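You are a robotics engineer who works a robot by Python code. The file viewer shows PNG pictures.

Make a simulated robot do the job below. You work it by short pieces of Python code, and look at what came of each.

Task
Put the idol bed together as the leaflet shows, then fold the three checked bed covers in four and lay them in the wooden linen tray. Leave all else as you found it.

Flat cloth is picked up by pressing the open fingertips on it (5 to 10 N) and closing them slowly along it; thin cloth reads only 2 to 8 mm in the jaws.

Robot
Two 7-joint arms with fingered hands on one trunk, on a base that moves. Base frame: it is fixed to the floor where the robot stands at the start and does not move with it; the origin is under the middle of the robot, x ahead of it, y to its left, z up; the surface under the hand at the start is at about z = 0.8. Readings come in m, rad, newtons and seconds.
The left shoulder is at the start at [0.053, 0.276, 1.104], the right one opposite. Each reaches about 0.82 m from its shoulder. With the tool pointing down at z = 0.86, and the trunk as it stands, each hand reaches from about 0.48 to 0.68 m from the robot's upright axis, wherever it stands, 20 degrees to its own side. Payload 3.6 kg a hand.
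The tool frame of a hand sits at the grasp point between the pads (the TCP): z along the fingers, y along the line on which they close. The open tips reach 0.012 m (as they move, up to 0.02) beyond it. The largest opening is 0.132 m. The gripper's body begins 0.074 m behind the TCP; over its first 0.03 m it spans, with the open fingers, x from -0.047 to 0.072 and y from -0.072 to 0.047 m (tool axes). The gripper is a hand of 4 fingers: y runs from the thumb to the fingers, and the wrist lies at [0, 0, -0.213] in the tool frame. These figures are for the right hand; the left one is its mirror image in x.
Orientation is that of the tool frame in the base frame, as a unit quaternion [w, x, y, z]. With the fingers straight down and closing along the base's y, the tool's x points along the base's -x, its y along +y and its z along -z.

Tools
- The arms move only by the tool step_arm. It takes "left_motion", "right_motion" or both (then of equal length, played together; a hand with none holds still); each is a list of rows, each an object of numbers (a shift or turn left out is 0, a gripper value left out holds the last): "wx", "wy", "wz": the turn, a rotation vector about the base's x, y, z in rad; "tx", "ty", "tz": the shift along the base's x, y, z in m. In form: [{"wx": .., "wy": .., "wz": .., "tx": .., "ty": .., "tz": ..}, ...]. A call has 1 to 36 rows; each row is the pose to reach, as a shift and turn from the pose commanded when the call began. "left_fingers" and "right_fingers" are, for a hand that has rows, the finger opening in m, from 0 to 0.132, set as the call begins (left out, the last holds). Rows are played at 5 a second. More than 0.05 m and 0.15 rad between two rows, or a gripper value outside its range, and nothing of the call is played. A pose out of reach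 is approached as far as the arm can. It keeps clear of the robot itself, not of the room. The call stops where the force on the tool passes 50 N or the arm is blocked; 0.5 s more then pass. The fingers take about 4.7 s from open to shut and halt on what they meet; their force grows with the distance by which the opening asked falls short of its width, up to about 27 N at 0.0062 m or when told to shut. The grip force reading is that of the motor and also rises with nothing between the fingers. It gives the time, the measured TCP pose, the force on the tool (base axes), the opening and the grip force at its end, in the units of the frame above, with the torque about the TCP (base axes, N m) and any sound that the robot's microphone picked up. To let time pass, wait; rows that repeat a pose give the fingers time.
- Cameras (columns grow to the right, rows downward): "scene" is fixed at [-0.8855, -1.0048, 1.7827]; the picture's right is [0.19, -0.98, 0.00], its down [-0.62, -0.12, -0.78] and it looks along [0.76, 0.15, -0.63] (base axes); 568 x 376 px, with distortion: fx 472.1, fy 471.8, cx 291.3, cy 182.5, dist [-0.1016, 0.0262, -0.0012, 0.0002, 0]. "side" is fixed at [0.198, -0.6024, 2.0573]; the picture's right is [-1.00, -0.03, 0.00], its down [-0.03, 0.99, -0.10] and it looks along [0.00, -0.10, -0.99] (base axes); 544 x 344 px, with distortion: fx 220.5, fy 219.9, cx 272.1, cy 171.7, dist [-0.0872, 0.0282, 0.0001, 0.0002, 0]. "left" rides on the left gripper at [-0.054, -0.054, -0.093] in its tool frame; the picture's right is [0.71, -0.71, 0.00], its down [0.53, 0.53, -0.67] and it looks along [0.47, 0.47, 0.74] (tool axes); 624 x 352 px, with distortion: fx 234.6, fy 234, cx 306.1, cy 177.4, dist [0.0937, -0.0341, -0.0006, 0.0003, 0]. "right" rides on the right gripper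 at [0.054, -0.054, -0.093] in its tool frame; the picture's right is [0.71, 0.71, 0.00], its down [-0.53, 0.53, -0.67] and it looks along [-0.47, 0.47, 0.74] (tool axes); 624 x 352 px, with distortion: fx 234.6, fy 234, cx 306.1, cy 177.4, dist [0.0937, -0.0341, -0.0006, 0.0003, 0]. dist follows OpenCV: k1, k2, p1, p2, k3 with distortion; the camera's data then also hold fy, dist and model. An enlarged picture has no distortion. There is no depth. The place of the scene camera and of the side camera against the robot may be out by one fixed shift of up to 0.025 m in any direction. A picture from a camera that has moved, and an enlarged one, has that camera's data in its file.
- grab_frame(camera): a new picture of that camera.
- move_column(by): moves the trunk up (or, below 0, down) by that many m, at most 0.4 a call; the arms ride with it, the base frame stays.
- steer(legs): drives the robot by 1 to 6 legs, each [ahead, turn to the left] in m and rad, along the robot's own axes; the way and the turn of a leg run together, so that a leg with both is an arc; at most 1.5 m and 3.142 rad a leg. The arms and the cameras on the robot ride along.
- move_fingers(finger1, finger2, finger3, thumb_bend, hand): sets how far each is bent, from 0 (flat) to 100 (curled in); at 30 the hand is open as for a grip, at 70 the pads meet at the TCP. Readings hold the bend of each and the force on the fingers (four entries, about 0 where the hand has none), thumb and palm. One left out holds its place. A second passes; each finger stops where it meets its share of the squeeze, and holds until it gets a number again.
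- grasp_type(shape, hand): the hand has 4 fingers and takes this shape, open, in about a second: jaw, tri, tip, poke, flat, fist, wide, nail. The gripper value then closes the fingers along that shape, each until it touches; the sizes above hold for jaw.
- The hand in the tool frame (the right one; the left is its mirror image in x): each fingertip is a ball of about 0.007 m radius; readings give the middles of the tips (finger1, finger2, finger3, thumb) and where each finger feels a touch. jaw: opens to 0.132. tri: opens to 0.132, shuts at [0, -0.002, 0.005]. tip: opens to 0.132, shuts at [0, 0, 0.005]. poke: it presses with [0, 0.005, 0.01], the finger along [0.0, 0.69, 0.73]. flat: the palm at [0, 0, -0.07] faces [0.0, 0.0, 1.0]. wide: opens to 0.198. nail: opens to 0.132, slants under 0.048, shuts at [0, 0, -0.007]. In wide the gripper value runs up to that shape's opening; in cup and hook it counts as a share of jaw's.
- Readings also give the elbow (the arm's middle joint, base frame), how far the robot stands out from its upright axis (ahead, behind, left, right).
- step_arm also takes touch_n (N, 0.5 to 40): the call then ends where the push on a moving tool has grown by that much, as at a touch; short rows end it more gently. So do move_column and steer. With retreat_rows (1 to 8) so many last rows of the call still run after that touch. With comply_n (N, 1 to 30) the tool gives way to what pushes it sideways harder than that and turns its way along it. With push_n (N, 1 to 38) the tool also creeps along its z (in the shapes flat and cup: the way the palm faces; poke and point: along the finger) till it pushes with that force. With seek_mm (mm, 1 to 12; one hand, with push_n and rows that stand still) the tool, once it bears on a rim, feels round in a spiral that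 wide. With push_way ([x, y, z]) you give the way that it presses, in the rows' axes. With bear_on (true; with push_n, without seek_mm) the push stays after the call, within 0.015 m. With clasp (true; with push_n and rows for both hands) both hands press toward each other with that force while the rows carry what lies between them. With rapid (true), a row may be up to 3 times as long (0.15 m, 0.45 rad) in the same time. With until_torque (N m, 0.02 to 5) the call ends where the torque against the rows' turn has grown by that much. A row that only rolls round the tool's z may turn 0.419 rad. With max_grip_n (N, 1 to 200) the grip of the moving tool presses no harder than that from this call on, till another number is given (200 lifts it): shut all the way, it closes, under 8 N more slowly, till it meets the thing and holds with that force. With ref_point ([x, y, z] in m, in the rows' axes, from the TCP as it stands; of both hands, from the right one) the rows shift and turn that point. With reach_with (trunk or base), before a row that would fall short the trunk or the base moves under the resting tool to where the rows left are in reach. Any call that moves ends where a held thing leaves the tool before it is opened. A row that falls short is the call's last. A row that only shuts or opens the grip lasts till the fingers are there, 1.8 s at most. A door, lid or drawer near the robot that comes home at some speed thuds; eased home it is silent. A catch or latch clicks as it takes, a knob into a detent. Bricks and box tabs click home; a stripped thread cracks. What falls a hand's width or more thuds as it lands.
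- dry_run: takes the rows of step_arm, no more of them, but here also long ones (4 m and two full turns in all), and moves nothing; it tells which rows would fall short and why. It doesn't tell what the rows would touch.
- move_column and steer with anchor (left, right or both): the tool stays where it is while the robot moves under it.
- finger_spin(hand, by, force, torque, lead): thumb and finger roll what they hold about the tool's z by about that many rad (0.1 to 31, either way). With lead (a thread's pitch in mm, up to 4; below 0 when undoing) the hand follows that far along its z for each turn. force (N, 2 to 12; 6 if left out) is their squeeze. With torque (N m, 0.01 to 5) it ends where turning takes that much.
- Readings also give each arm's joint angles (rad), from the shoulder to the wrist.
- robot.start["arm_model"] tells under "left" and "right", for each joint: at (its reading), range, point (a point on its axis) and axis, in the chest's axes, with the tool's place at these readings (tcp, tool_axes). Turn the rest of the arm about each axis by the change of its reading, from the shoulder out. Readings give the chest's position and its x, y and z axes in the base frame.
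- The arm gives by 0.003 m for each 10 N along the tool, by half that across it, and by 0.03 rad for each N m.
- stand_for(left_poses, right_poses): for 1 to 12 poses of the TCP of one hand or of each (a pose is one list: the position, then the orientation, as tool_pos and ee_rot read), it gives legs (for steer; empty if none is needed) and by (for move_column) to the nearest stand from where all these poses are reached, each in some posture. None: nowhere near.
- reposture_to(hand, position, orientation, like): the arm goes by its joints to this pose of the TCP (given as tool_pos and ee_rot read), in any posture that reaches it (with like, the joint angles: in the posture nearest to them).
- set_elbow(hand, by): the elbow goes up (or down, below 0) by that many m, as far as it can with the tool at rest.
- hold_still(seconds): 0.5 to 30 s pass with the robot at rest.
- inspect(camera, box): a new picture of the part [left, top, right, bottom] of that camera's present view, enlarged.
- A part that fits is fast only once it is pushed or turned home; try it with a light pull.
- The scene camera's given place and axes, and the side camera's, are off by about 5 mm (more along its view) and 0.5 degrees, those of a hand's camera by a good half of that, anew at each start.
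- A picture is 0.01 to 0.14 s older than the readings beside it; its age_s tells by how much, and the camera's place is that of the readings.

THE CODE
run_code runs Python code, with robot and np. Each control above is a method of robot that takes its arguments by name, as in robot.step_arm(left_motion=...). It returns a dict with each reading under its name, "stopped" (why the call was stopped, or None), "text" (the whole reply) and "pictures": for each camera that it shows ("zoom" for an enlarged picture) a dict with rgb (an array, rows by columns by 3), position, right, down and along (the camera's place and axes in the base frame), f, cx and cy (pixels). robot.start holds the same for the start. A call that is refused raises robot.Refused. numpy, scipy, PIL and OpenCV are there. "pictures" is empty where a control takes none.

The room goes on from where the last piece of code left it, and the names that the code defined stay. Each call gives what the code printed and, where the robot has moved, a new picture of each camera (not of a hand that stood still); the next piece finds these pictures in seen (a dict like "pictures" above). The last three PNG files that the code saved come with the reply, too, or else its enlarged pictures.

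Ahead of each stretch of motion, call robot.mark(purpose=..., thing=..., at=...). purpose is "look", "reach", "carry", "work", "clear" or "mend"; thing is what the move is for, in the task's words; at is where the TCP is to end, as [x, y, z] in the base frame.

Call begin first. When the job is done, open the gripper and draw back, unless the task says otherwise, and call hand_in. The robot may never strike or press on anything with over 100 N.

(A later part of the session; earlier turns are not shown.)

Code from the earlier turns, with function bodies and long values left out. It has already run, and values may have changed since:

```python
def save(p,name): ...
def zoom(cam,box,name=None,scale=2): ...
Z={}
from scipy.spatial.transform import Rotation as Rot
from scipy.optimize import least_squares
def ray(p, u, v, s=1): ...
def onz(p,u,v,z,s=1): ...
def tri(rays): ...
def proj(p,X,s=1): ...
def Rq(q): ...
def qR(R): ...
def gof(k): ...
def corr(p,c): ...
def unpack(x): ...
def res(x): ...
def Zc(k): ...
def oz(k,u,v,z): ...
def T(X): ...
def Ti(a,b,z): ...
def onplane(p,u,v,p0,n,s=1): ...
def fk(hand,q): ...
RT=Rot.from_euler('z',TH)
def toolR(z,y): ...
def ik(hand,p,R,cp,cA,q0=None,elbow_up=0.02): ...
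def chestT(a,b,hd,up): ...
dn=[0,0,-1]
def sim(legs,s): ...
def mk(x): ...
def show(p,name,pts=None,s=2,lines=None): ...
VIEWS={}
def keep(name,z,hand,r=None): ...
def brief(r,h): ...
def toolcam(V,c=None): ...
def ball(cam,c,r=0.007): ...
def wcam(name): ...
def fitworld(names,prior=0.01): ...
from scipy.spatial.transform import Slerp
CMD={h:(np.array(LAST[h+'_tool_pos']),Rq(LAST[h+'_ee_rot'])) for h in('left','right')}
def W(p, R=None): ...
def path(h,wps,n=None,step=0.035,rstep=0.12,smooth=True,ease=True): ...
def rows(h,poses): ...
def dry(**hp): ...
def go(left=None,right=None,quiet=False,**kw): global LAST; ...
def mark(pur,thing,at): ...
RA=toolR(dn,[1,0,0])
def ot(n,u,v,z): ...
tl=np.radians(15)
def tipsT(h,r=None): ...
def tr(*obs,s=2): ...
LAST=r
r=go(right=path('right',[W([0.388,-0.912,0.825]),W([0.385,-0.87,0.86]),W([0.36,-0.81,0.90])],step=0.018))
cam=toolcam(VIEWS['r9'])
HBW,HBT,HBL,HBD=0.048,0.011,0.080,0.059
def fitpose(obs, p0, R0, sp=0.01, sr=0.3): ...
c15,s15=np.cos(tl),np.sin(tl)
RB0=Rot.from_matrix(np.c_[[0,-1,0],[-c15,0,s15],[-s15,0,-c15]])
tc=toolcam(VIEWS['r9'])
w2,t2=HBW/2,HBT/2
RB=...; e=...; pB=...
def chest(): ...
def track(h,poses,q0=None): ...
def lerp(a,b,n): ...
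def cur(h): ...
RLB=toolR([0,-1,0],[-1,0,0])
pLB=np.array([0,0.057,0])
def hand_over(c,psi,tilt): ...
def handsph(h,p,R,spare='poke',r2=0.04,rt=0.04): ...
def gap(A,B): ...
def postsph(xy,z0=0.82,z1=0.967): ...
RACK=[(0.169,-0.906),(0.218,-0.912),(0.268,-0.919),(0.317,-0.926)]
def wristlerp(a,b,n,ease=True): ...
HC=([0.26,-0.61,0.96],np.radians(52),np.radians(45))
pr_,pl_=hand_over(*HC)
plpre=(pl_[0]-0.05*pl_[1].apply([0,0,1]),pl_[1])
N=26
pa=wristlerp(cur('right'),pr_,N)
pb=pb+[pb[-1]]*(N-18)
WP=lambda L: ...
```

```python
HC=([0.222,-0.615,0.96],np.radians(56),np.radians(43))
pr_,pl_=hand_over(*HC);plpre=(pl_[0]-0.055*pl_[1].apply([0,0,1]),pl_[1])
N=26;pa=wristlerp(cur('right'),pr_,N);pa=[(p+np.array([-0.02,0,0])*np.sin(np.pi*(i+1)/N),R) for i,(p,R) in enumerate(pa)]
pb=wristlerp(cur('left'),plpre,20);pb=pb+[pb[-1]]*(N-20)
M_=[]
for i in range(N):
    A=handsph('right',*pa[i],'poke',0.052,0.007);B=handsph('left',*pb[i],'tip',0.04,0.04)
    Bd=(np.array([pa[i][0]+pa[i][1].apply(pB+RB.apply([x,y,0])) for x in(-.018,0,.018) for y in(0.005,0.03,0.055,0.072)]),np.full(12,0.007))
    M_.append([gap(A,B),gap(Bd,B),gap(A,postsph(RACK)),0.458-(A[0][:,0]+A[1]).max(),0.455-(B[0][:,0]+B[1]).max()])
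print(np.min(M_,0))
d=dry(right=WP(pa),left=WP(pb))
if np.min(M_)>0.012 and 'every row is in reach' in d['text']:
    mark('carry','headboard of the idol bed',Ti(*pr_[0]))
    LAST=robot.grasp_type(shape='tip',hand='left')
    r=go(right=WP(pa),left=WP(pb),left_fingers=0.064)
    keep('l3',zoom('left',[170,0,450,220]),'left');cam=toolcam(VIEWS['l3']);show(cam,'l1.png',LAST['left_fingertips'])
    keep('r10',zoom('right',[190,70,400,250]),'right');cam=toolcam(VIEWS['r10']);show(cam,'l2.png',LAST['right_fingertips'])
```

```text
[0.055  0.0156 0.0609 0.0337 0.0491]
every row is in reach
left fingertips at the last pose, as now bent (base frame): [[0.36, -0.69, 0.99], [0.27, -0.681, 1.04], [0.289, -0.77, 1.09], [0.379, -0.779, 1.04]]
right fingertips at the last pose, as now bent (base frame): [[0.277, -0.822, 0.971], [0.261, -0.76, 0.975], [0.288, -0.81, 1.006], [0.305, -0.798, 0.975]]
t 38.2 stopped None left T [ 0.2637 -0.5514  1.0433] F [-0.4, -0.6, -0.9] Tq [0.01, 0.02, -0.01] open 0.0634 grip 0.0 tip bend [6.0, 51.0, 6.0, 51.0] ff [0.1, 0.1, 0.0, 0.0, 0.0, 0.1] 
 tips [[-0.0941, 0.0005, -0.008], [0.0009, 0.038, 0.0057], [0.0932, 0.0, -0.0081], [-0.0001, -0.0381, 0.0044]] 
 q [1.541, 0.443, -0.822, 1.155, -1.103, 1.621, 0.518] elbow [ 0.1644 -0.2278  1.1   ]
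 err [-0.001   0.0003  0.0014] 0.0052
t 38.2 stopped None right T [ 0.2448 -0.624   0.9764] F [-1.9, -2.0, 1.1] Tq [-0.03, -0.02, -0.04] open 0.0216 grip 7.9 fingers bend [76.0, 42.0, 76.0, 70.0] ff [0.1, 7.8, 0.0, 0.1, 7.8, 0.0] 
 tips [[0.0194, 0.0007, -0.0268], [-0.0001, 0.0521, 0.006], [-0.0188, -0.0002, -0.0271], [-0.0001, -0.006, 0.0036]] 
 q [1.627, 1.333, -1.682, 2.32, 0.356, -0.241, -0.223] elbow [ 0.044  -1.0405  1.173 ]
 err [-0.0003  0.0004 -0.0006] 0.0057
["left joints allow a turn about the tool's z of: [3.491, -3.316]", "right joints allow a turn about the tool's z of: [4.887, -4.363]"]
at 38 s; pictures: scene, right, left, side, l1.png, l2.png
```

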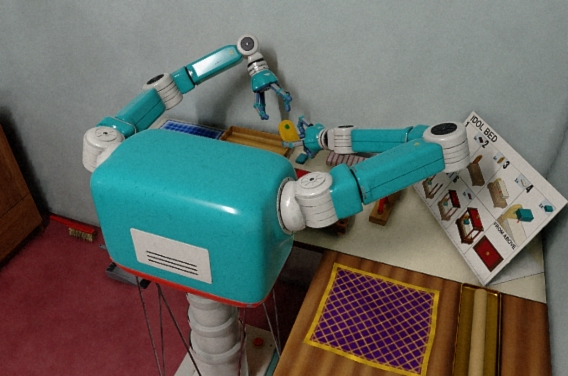

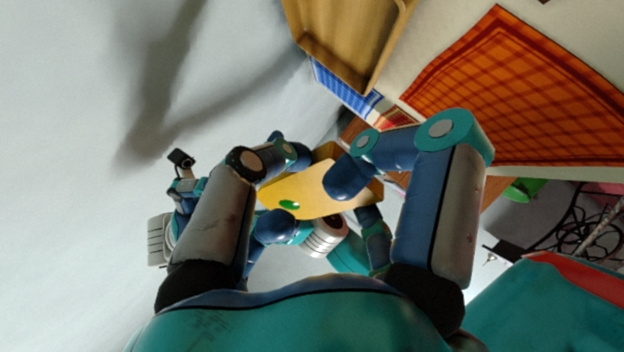

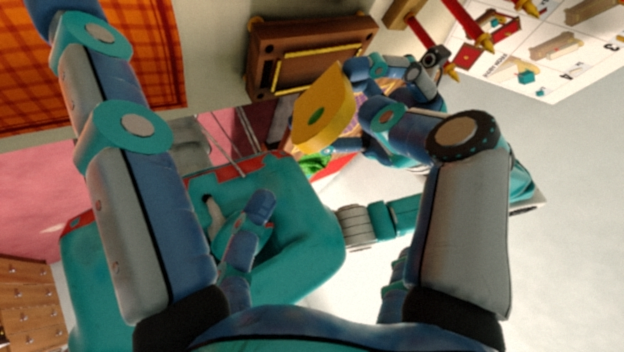

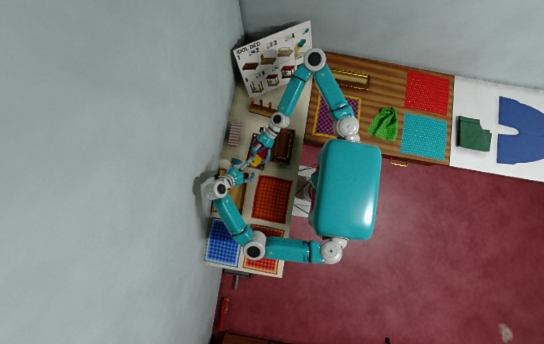

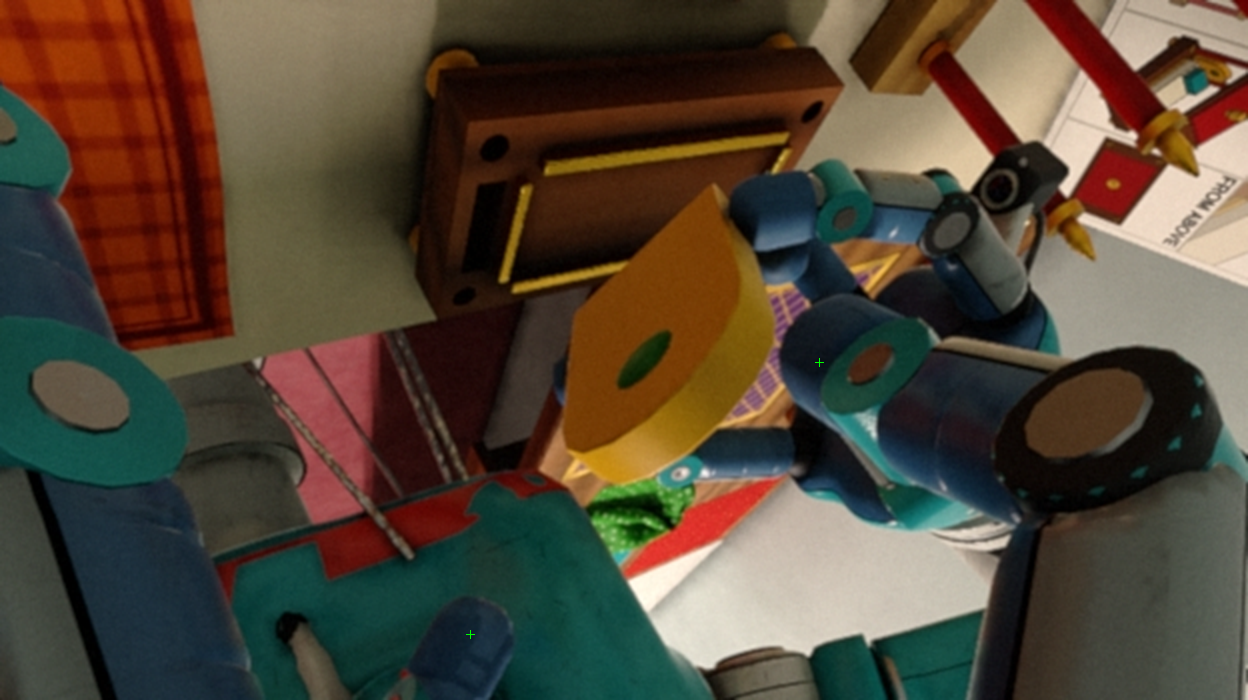

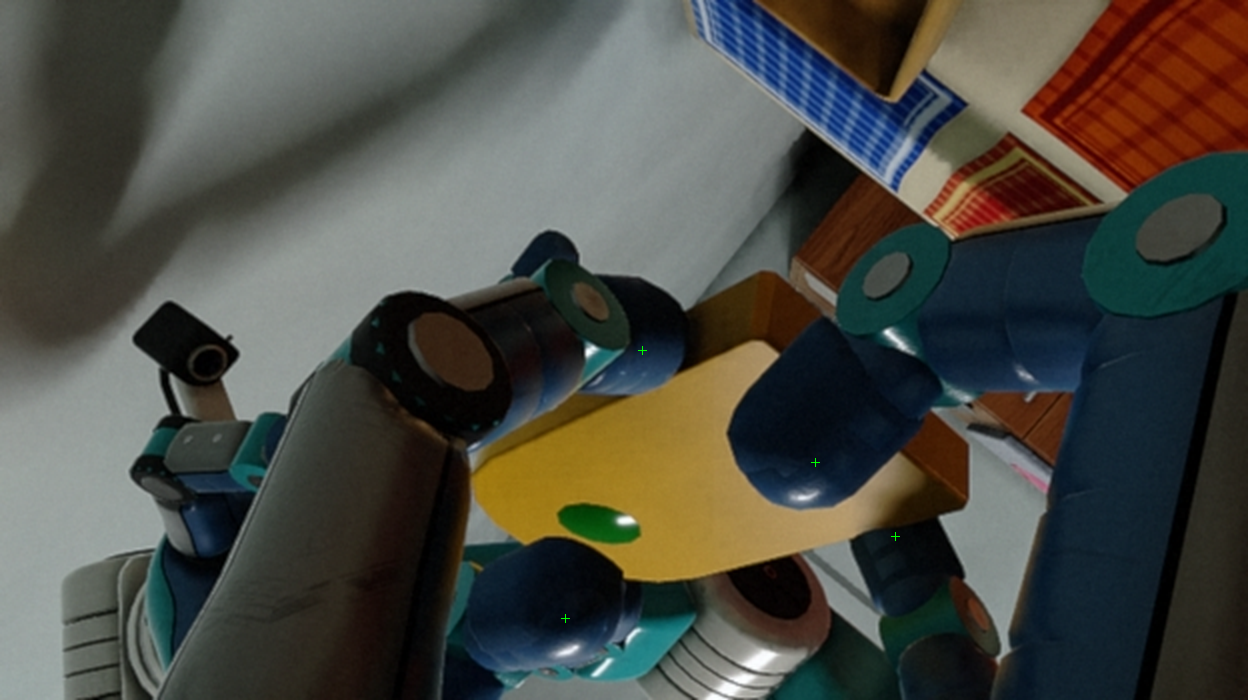

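```python
NOM={}
for h in('left','right'):
    L=[toolcam(V,np.zeros(6)) for V in VIEWS.values() if V['hand']==h]
    print(h,np.array([l['position'] for l in L]).round(4).tolist())
    NOM[h]=(np.mean([l['position'] for l in L],0),Rot.from_matrix([np.c_[l['right'],l['down'],l['along']] for l in L]).mean());print(NOM[h][0],NOM[h][1].as_matrix())
TC={}
for h,k in(('left','lf_a'),('right','rf_a')):
    l=toolcam(VIEWS[k]);TC[h]=(l['position'],Rot.from_matrix(np.c_[l['right'],l['down'],l['along']]))
def toolcam(V,c=None):
    q=dict(V['pic']);p,R=TC[V['hand']];m=R.as_matrix();q['position']=p;q['right'],q['down'],q['along']=m.T;return q
def toolpose(V):
    p=V['pic'];Rc=Rot.from_matrix(np.c_[p['right'],p['down'],p['along']]);R=Rc*NOM[V['hand']][1].inv();return np.array(p['position'])-R.apply(NOM[V['hand']][0]),R
def wcam(name):
    V=VIEWS[name];q=toolcam(V);p,R=toolpose(V);q['position']=p+R.apply(q['position'])
    for a in('right','down','along'): q[a]=R.apply(q[a])
    return q
def hbmodel():
    o=[[-w2,0],[w2,0]]+[[w2*np.cos(a),HBL-w2+w2*np.sin(a)] for a in np.linspace(0,np.pi,13)]+[[-w2,0]]
    return [np.c_[o,np.full(len(o),s*t2)] for s in(-1,1)]
pl,Rl=toolpose(VIEWS['l3']);pr,Rr=toolpose(VIEWS['r10'])
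pBL=Rl.inv().apply(pr+Rr.apply(pB)-pl);RBL=Rl.inv()*Rr*RB;print(pBL,RBL.as_matrix())
keep('l4',zoom('left',[265,40,385,170]),'left');cam=toolcam(VIEWS['l4']);show(cam,'l1.png',[pBL+RBL.apply([0,HBD,-t2])],lines=[pBL+RBL.apply(m) for m in hbmodel()])
Z['s_ho']=zoom('scene',[250,85,340,165],'l2.png')
```

```text
left [[-0.0543, -0.0528, -0.094], [-0.0543, -0.0528, -0.094], [-0.0547, -0.0526, -0.094], [-0.0547, -0.0526, -0.094], [-0.0539, -0.0534, -0.0941]]
[-0.0544 -0.0529 -0.094 ] [[ 0.7062  0.5266  0.4733]
 [-0.7081  0.5253  0.4719]
 [-0.0001 -0.6684  0.7438]]
right [[0.0534, -0.054, -0.0932], [0.0534, -0.054, -0.0932], [0.0535, -0.0544, -0.093], [0.0535, -0.0544, -0.093], [0.0534, -0.054, -0.0932], [0.0533, -0.054, -0.0932], [0.0533, -0.054, -0.0932], [0.0535, -0.0536, -0.0932], [0.0538, -0.0537, -0.0933], [0.0538, -0.0537, -0.0933], [0.0533, -0.0535, -0.093], [0.0536, -0.0533, -0.093], [0.0536, -0.0535, -0.093], [0.0534, -0.0535, -0.093], [0.0533, -0.0547, -0.093]]
[ 0.0535 -0.0539 -0.0931] [[ 0.7081 -0.5256 -0.4716]
 [ 0.7061  0.5265  0.4734]
 [-0.0005 -0.6682  0.744 ]]
[-0.0024 -0.0007  0.1128] [[ 0.0023  0.0026  1.    ]
 [-1.     -0.0038  0.0024]
 [ 0.0038 -1.      0.0026]]
at 38 s; pictures: l1.png, l2.png
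```

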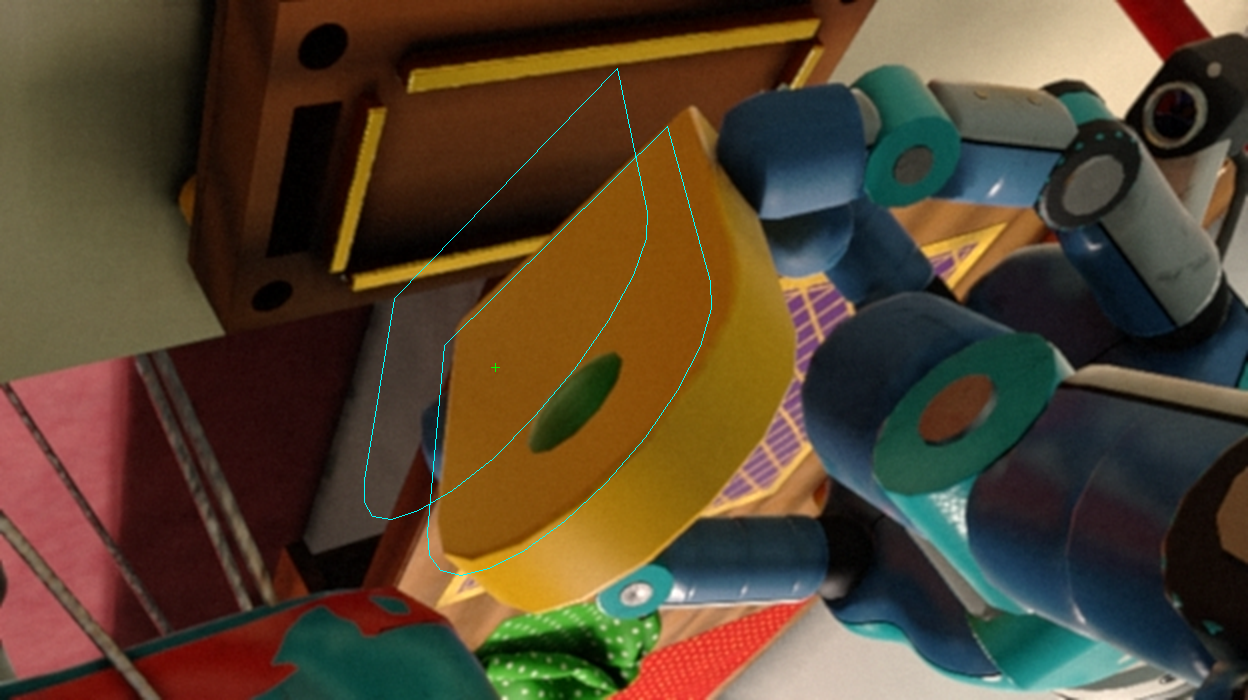

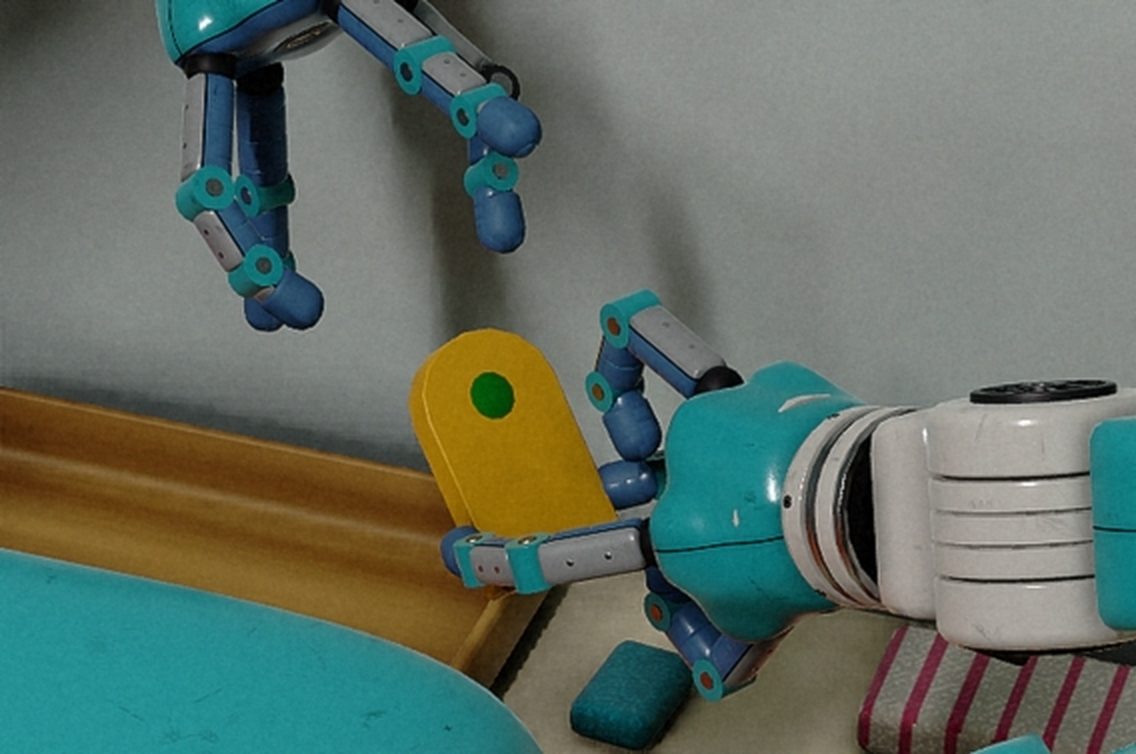

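```python
def dpoly(pt,poly):
    a=poly[:-1];b=poly[1:];ab=b-a;t=np.clip(((pt-a)*ab).sum(1)/np.maximum((ab*ab).sum(1),1e-9),0,1);d=pt-(a+ab*t[:,None]);n=np.linalg.norm(d,axis=1);i=n.argmin()
    return n[i]*np.sign(ab[i,0]*d[i,1]-ab[i,1]*d[i,0])
def fitpose2(pts,edges,p0,R0,sp=0.02,sr=0.05,sig=2):
    def f(x):
        R=Rot.from_rotvec(x[3:])*R0;p=p0+x[:3]
        r=[x[:3]/sp,x[3:]/sr]+[(proj(c,p+R.apply(m),2)[0]-[u,v])/sig for c,m,u,v in pts]
        for c,m,uv in edges:
            pl=proj(c,p+R.apply(m),2);r.append([dpoly(np.array(q,float),pl)/sig for q in uv])
        return np.concatenate(r)
    s=least_squares(f,np.zeros(6),x_scale=0.003);return p0+s.x[:3],Rot.from_rotvec(s.x[3:])*R0,s.fun[6:]*sig
cam=toolcam(VIEWS['l4']);mb,mf=hbmodel()
pts=[(cam,[w2,0,-t2],692,104),(cam,[-w2,0,-t2],457,326),(cam,[0,HBD,-t2],576,402)]
p1,R1,e=fitpose2(pts,[],pBL,RBL)
p1,R1,e=fitpose2(pts,[(cam,mb,[(735,270),(700,385),(640,455),(550,525),(480,557),(438,520),(445,440)]),(cam,mf,[(795,345),(780,410),(740,480),(690,520),(530,610)])],p1,R1)
print(p1,np.degrees((R1*RBL.inv()).as_rotvec()),np.round(e,1));print('pinch point in left tool',p1+R1.apply([0,0.052,0]))
show(cam,'l1.png',[p1+R1.apply([0,HBD,-t2])],lines=[p1+R1.apply(m) for m in hbmodel()])
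Z['t_ho']=zoom('side',[222,138,292,192],'l2.png')
```

```text
[ 0.0076 -0.0051  0.1113] [0.6155 0.0223 1.5346] [-0.9  1.4 -1.  -2.8  1.8  5.9  2.5 -5.7 -3.3  0.7 -2.3 -0.8  0.   0.7 -0.  -3.   7.6 -0.6]
pinch point in left tool [ 0.0077 -0.0047  0.0593]
at 38 s; pictures: l1.png, l2.png
```

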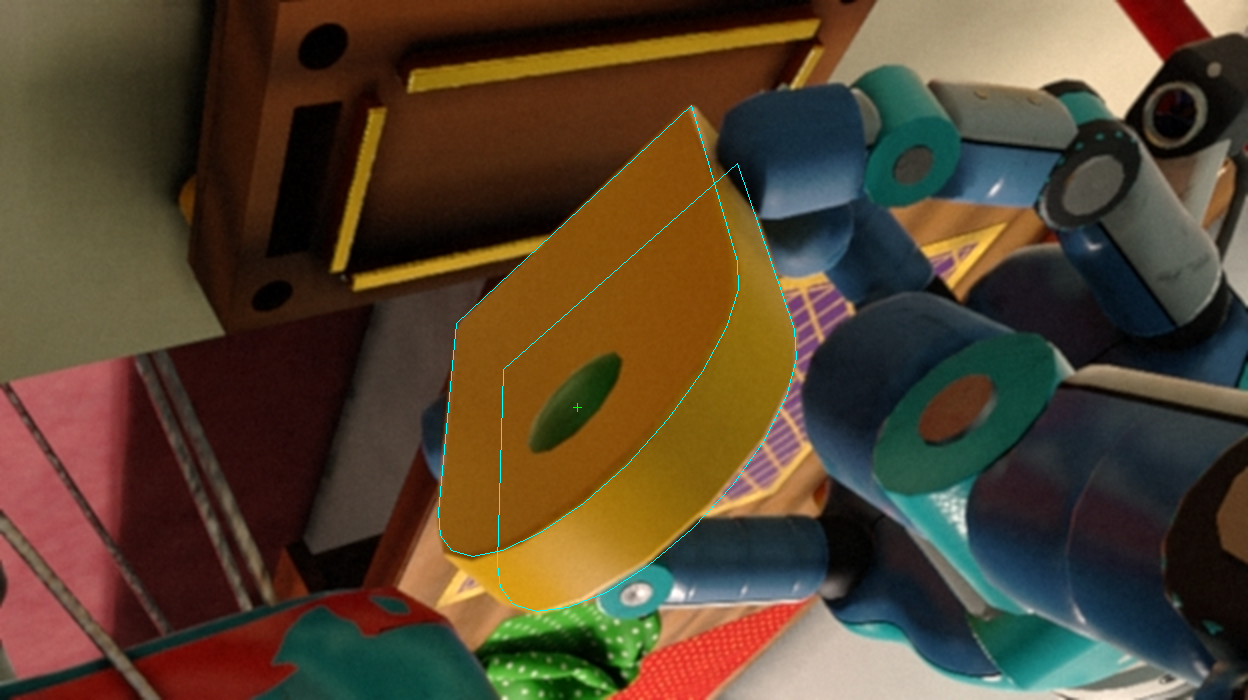

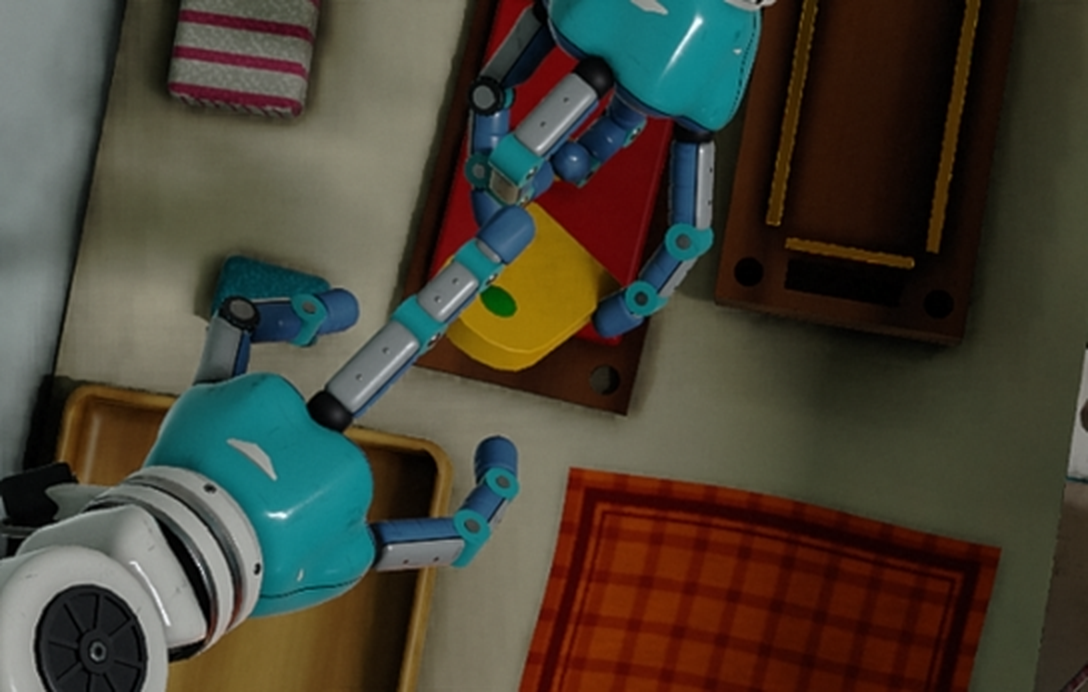

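```python
def trf(a,b,ka,kb): return tri([ray(Zc(ka),*a,2),ray(Zc(kb),*b,2)])
th_,e1=trf((499,229),(338,310),'s_ho','t_ho');f2_,e2=trf((299,303),(497,456),'s_ho','t_ho');f3_,e3=trf((516,128),(513,228),'s_ho','t_ho');dot_,e4=trf((492,395),(497,302),'s_ho','t_ho');rf2,e5=trf((462,549),(614,317),'s_ho','t_ho');print(e1,e2,e3,e4,e5)
ft=np.array(LAST['left_fingertips']);off=[x-(pl+Rl.apply(ft[i])) for x,i in((th_,3),(f2_,1),(f3_,2))];print('left true-told',[RT.inv().apply(o) for o in off])
print('right true-told',RT.inv().apply(rf2-(pr+Rr.apply(LAST['right_fingertips'][1]))))
o=np.mean(off,0);print('dot in left tool (fixed cams)',Rl.inv().apply(dot_-o-pl),' by left cam',p1+R1.apply([0,HBD,t2]))
```

```text
2.4168818798409794e-05 7.774283175753778e-05 0.0006367120501046813 0.00030972700427774335 1.267042623810105e-05
left true-told [array([ 0.0023,  0.0054, -0.0095]), array([-0.0005,  0.0076, -0.0082]), array([ 0.001 ,  0.0052, -0.0057])]
right true-told [-0.0036  0.0002 -0.0032]
dot in left tool (fixed cams) [ 0.0115 -0.0044  0.0559]  by left cam [ 0.0132 -0.0045  0.0523]
at 38 s; pictures: none, as the robot has not moved
```

```python
def rel(h,dp,dw=(0,0,0)):
    p,R=CMD[h];return p+R.apply(dp),R*Rot.from_rotvec(np.radians(dw))
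g=rel('left',[0.0068,-0.0046,0.058],[0.5,0,1.2]);g0=rel('left',[0.0068,-0.0046,0.025],[0.5,0,1.2])
mark('reach','headboard of the idol bed',g[0])
r=go(left=path('left',[g0,g],step=0.012),max_grip_n=20)
keep('l5',zoom('left',[225,40,425,240]),'left');cam=toolcam(VIEWS['l5']);show(cam,'l1.png',LAST['left_fingertips'])
zoom('scene',[260,100,320,155],'l2.png');zoom('side',[235,145,280,180],'l3.png');print(LAST['right_force'],LAST['right_finger forces'])
```

```text
t 39.8 stopped None left T [ 0.2429 -0.5914  1.0059] F [-0.6, -0.6, -1.1] Tq [-0.01, 0.01, 0.01] open 0.0634 grip 0.1 tip bend [6.0, 51.0, 6.0, 51.0] ff [0.1, 0.0, 0.0, 0.1, 0.0, 0.0] 
 tips [[-0.0941, 0.0005, -0.008], [0.0009, 0.038, 0.0057], [0.0932, 0.0, -0.0081], [-0.0001, -0.0381, 0.0044]] 
 q [1.494, 0.379, -0.869, 1.232, -1.162, 1.504, 0.55] elbow [ 0.1644 -0.2429  1.077 ]
 err [-0.0007 -0.0002  0.0018] 0.0064
["left joints allow a turn about the tool's z of: [3.491, -3.491]"]
[-1.8, -1.9, 1.0] [0.0, 7.7, 0.0, 0.0, 7.6, 0.0]
at 40 s; pictures: scene, left, side, l1.png, l2.png, l3.png
```

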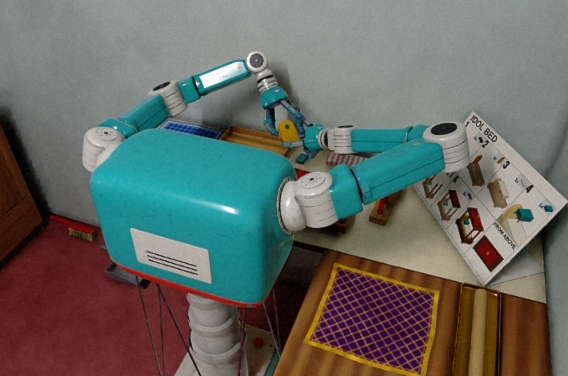

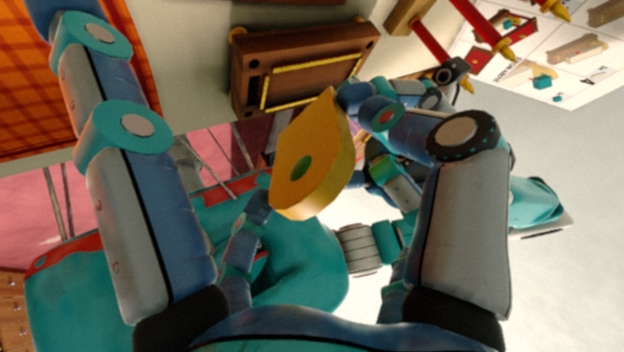

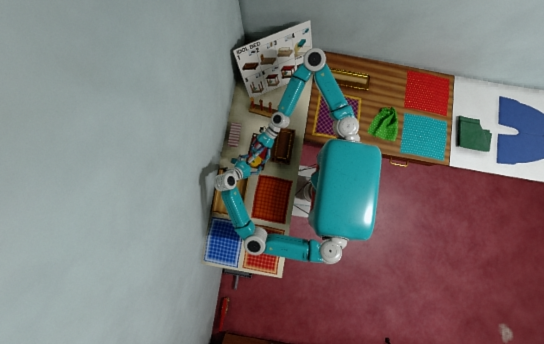

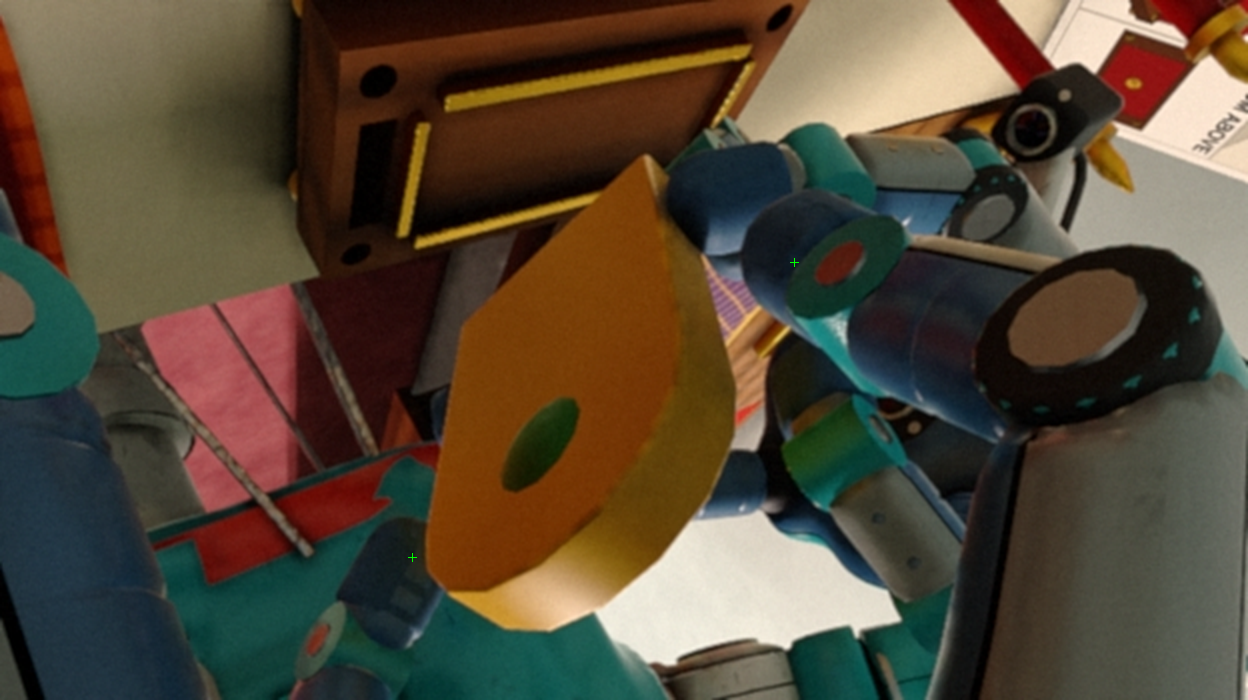

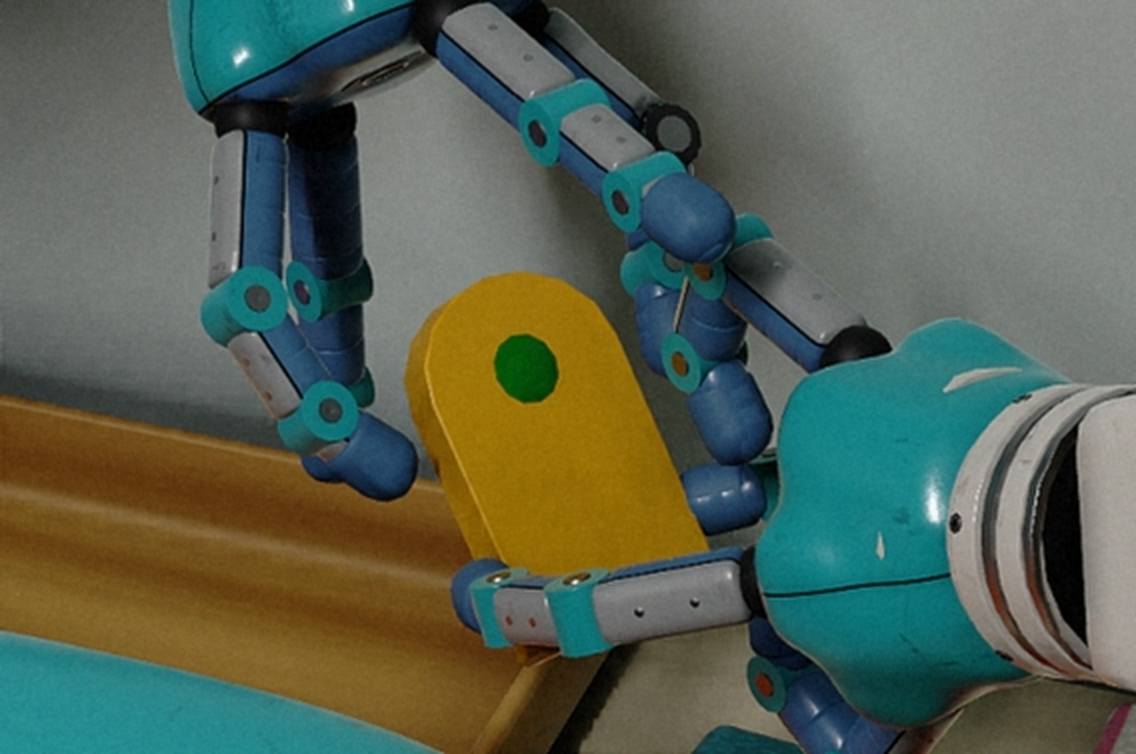

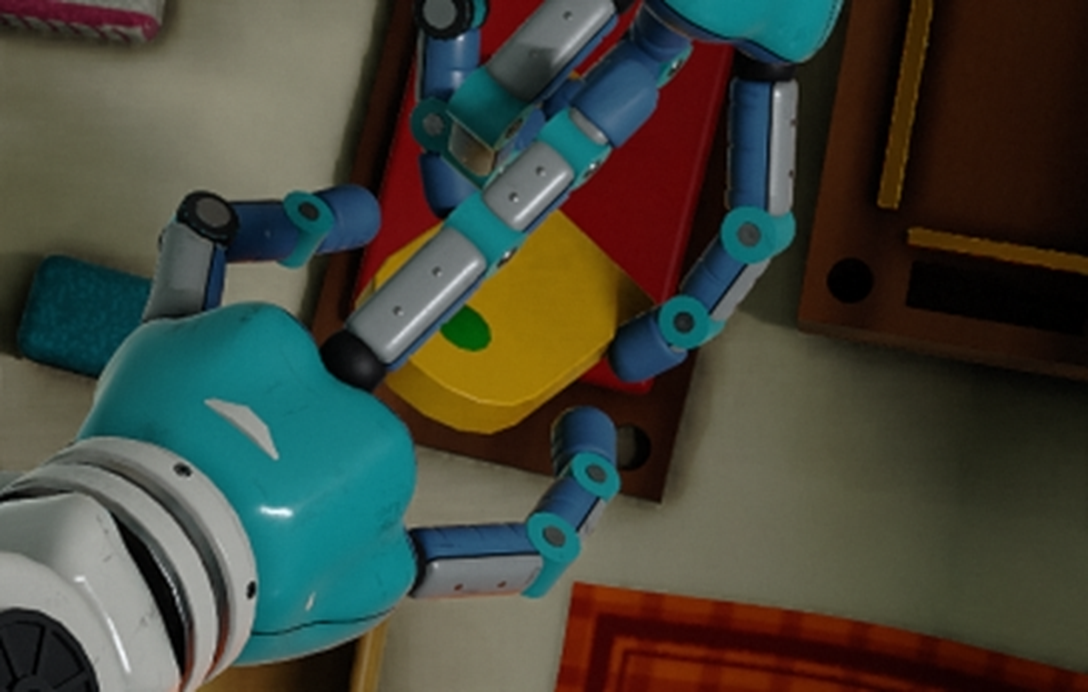

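```python
cam=toolcam(VIEWS['l5'])
pts=[(cam,[w2,0,-t2],646,154),(cam,[-w2,0,-t2],464,324),(cam,[0,HBD,-t2],541,444)]
p2_,R2_,e=fitpose2(pts,[(cam,mb,[(680,335),(660,420),(600,505),(500,585),(428,560),(440,440)]),(cam,mf,[(735,390),(705,500),(665,550),(600,608),(545,631)])],np.array([0,0,0.055]),R1)
print(p2_,R2_.as_matrix(),np.round(e,1));print([R2_.inv().apply(np.array(t)-p2_) for t in LAST['left_fingertips']])
```

```text
[-0.0001  0.      0.055 ] [[ 0.0101 -0.0122  0.9999]
 [-0.9999 -0.0055  0.0101]
 [ 0.0054 -0.9999 -0.0122]] [ 0.7 -0.1 -2.  -0.3 -0.4  2.2  0.2 -2.2 -0.  -1.9 -0.2 -1.3  0.4 -0.1  2.5  1.3 -2. ]
[array([-0.0018,  0.0641, -0.0932]), array([-0.0383,  0.0491,  0.002 ]), array([0.0006, 0.062 , 0.0941]), array([0.0378, 0.0508, 0.0003])]
at 40 s; pictures: none, as the robot has not moved
```

```python
mark('carry','headboard of the idol bed',CMD['left'][0])
r=go(left=[CMD['left']]*3,left_fingers=0.036,max_grip_n=22);print(r.get('left_touch'),r['right_finger forces'])
if r['left_grip_force']>8:
    mark('clear','headboard of the idol bed',CMD['right'][0])
    LAST=robot.move_fingers(finger2=36,thumb_bend=60,hand='right');brief(LAST,'right');brief(LAST,'left')
keep('l6',zoom('left',[225,40,425,240]),'left');cam=toolcam(VIEWS['l6']);show(cam,'l1.png',LAST['left_fingertips'],lines=[p2_+R2_.apply(m) for m in hbmodel()])
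```

```text
t 41.0 stopped None left T [ 0.2429 -0.5913  1.0056] F [-1.2, -1.2, -1.1] Tq [-0.02, 0.0, 0.02] open 0.0463 grip 21.8 tip bend [16.0, 57.0, 16.0, 56.0] ff [0.0, 20.3, 0.0, 0.0, 20.4, 0.0] 
 tips [[-0.0863, 0.0004, -0.0004], [0.0001, 0.0289, 0.0049], [0.0862, -0.0003, -0.001], [-0.0007, -0.0281, 0.004]] 
 q [1.494, 0.379, -0.869, 1.232, -1.162, 1.504, 0.55] elbow [ 0.1644 -0.2429  1.077 ]
 err [-0.0007 -0.0001  0.0015] 0.0065
["left joints allow a turn about the tool's z of: [3.491, -3.491]"]
[None, [-0.0003, 0.0255, 0.005], None, [0.0001, -0.0245, 0.0034]] [0.0, 7.7, 0.0, 0.0, 7.6, 0.1]
t 42.3 stopped None right T [ 0.2448 -0.624   0.9764] F [-1.8, -2.1, 1.3] Tq [0.0, -0.02, -0.02] open 0.029 grip 0.1 fingers bend [76.0, 36.0, 76.0, 38.0] ff [0.0, 0.0, 0.1, 0.1, 0.0, 0.0] 
 tips [[0.0194, 0.0007, -0.0268], [0.0004, 0.0632, 0.006], [-0.0188, -0.0002, -0.0271], [0.0, -0.0235, 0.0051]] 
 q [1.627, 1.333, -1.682, 2.32, 0.356, -0.241, -0.223] elbow [ 0.0441 -1.0403  1.1729]
t 42.3 stopped None left T [ 0.2431 -0.5912  1.0059] F [-0.6, -0.5, -1.0] Tq [-0.01, 0.0, 0.01] open 0.0463 grip 22.5 tip bend [17.0, 57.0, 17.0, 56.0] ff [0.0, 20.3, 0.0, 0.1, 20.3, 0.1] 
 tips [[-0.0854, 0.0002, 0.0007], [0.0001, 0.0289, 0.0049], [0.0848, 0.0002, 0.0001], [-0.0007, -0.0281, 0.004]] 
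 q [1.494, 0.379, -0.869, 1.23, -1.162, 1.506, 0.55] elbow [ 0.1644 -0.2429  1.077 ]
at 42 s; pictures: scene, right, left, side, l1.png
```

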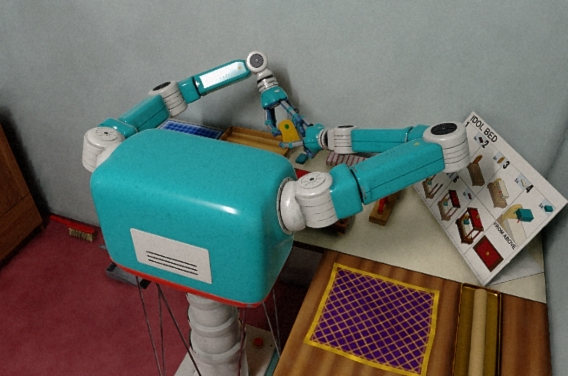

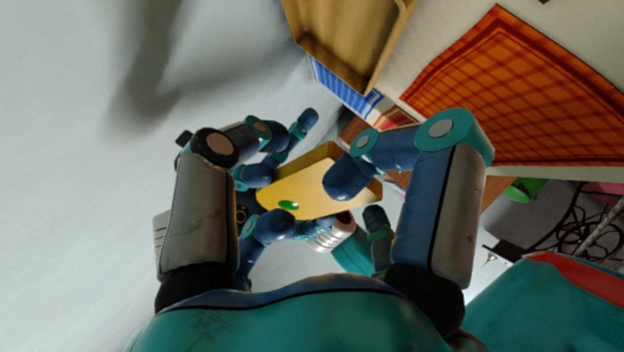

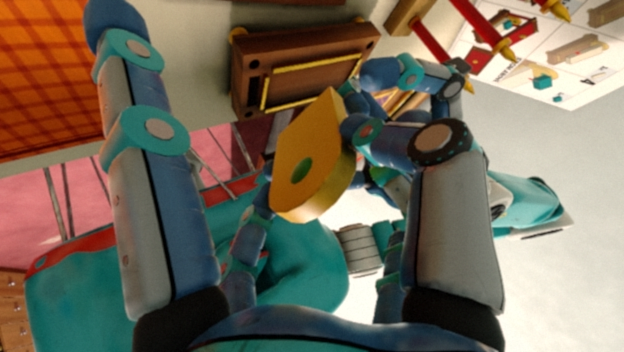

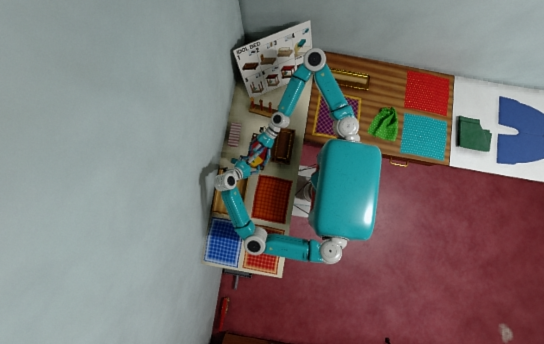

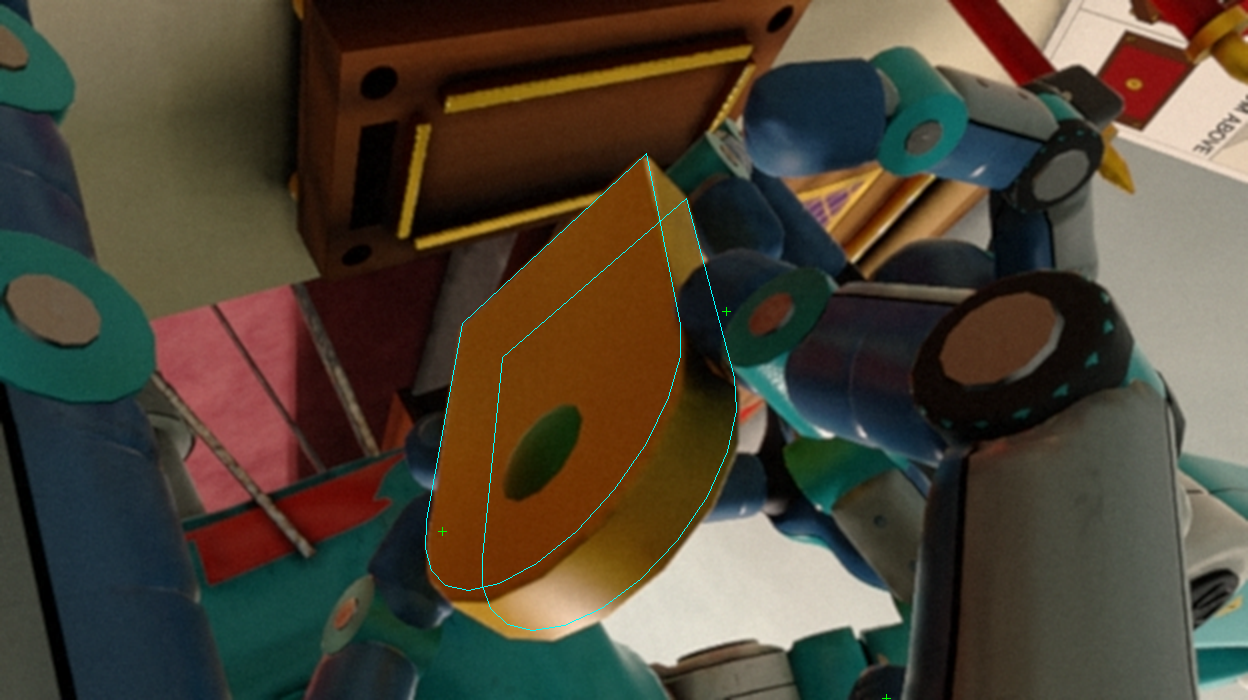

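```python
cR=cur('right');cL=cur('left')
back=(cR[0]+cR[1].apply([0.006,0.003,-0.035]),cR[1])
matH=(np.array([0.380,-0.752,0.90]),RA)
slotH=(np.array([0.1095,-0.648,0.915]),toolR(dn,[-1,0,0]))
N=32
pa=lerp(cR,back,4)+wristlerp(back,matH,N-4)
pa=pa[:4]+[(p+np.array([-0.035,-0.035,0.02])*np.sin(np.pi*(i+1)/(N-4)),R) for i,(p,R) in enumerate(pa[4:])]
D=14;pb=[cL]*D+wristlerp(cL,slotH,N-D)
M_=[]
for i in range(N):
    A=handsph('right',*pa[i],'poke',0.063,0.024);B=handsph('left',*pb[i],'tip',0.029,0.029)
    Bd=(np.array([pb[i][0]+pb[i][1].apply(p2_+R2_.apply([x,y,0])) for x in(-.018,0,.018) for y in(0.005,0.03,0.055,0.072)]),np.full(12,0.007))
    M_.append([gap(A,B),gap(Bd,A),gap(A,postsph(RACK)),0.458-(A[0][:,0]+A[1]).max(),(Bd[0][:,2]-0.007).min()])
print(np.round(M_,3)[::2],np.min(M_,0))
d=dry(right=WP(pa),left=WP(pb))
```

```text
[[0.02  0.011 0.087 0.185 0.96 ]
 [0.016 0.015 0.084 0.195 0.96 ]
 [0.023 0.022 0.084 0.196 0.96 ]
 [0.037 0.019 0.084 0.185 0.96 ]
 [0.038 0.021 0.074 0.175 0.96 ]
 [0.029 0.022 0.067 0.163 0.96 ]
 [0.037 0.039 0.062 0.148 0.96 ]
 [0.06  0.068 0.062 0.129 0.954]
 [0.081 0.095 0.068 0.112 0.942]
 [0.084 0.099 0.08  0.093 0.928]
 [0.083 0.111 0.086 0.071 0.912]
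 [0.068 0.122 0.088 0.054 0.896]
 [0.081 0.116 0.086 0.04  0.882]
 [0.094 0.125 0.09  0.028 0.872]
 [0.108 0.144 0.097 0.019 0.865]
 [0.131 0.169 0.107 0.01  0.86 ]] [0.0156 0.0108 0.0613 0.006  0.8579]
every row is in reach
left fingertips at the last pose, as now bent (base frame): [[0.171, -0.717, 0.917], [0.131, -0.797, 0.912], [0.148, -0.886, 0.916], [0.187, -0.805, 0.913]]
right fingertips at the last pose, as now bent (base frame): [[0.416, -0.923, 0.927], [0.476, -0.951, 0.894], [0.411, -0.961, 0.927], [0.391, -0.939, 0.895]]
at 42 s; pictures: scene, side
```

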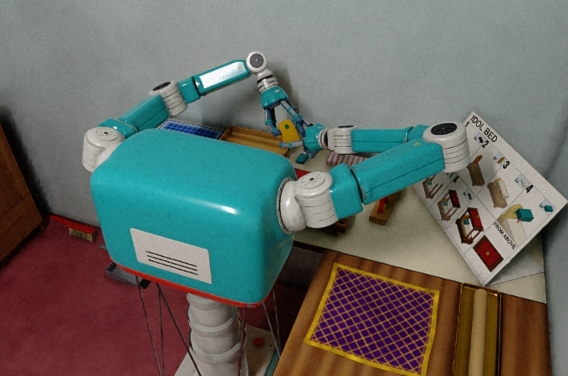

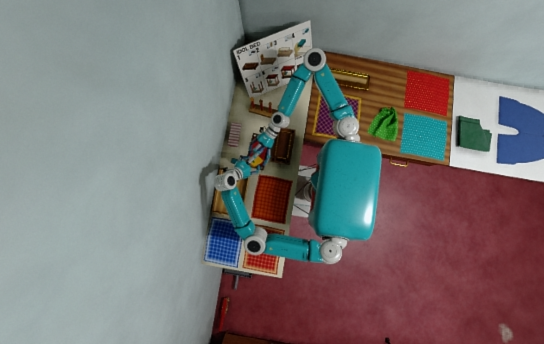

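```python
pa=[(p-np.array([0.005,0,0])*(i+1)/N,R) for i,(p,R) in enumerate(pa)]
mark('carry','headboard of the idol bed',Ti(*slotH[0]))
r=go(right=WP(pa),left=WP(pb))
keep('l7',zoom('left',[225,10,425,230]),'left');cam=toolcam(VIEWS['l7']);show(cam,'l1.png',lines=[p2_+R2_.apply(m) for m in hbmodel()])
keep('l8',zoom('left',[250,45,370,145]),'left');show(wcam('l8'),'l2.png')
```

```text
t 49.1 stopped None left T [ 0.1089 -0.648   0.9162] F [0.1, -0.3, 0.7] Tq [0.05, 0.02, 0.0] open 0.0463 grip 21.7 tip bend [17.0, 57.0, 17.0, 56.0] ff [0.0, 20.3, 0.1, 0.1, 20.3, 0.0] 
 tips [[-0.0854, 0.0002, 0.0007], [0.0001, 0.0289, 0.0049], [0.0848, 0.0002, 0.0001], [-0.0007, -0.0281, 0.004]] 
 q [1.82, 0.089, -1.283, 1.527, -1.457, 1.532, 1.798] elbow [ 0.1428 -0.3612  1.1391]
 err [-0.0006 -0.      0.0012] 0.0029
t 49.1 stopped None right T [ 0.3753 -0.7515  0.8994] F [0.1, 0.0, 0.1] Tq [-0.01, 0.0, 0.0] open 0.0292 grip 0.1 fingers bend [76.0, 36.0, 76.0, 60.0] ff [0.1, 0.1, 0.0, 0.1, 0.1, 0.0] 
 tips [[0.0194, 0.0007, -0.0268], [0.0004, 0.0632, 0.006], [-0.0188, -0.0002, -0.0271], [0.0, -0.0235, 0.0051]] 
 q [1.799, 0.815, -1.805, 1.239, 1.995, -1.293, 0.674] elbow [ 0.1394 -0.9058  1.182 ]
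 err [ 0.0003  0.0005 -0.0006] 0.0063
["left joints allow a turn about the tool's z of: [4.712, -1.222]", "right joints allow a turn about the tool's z of: [2.618, -3.665]"]
at 49 s; pictures: scene, right, left, side, l1.png, l2.png
```

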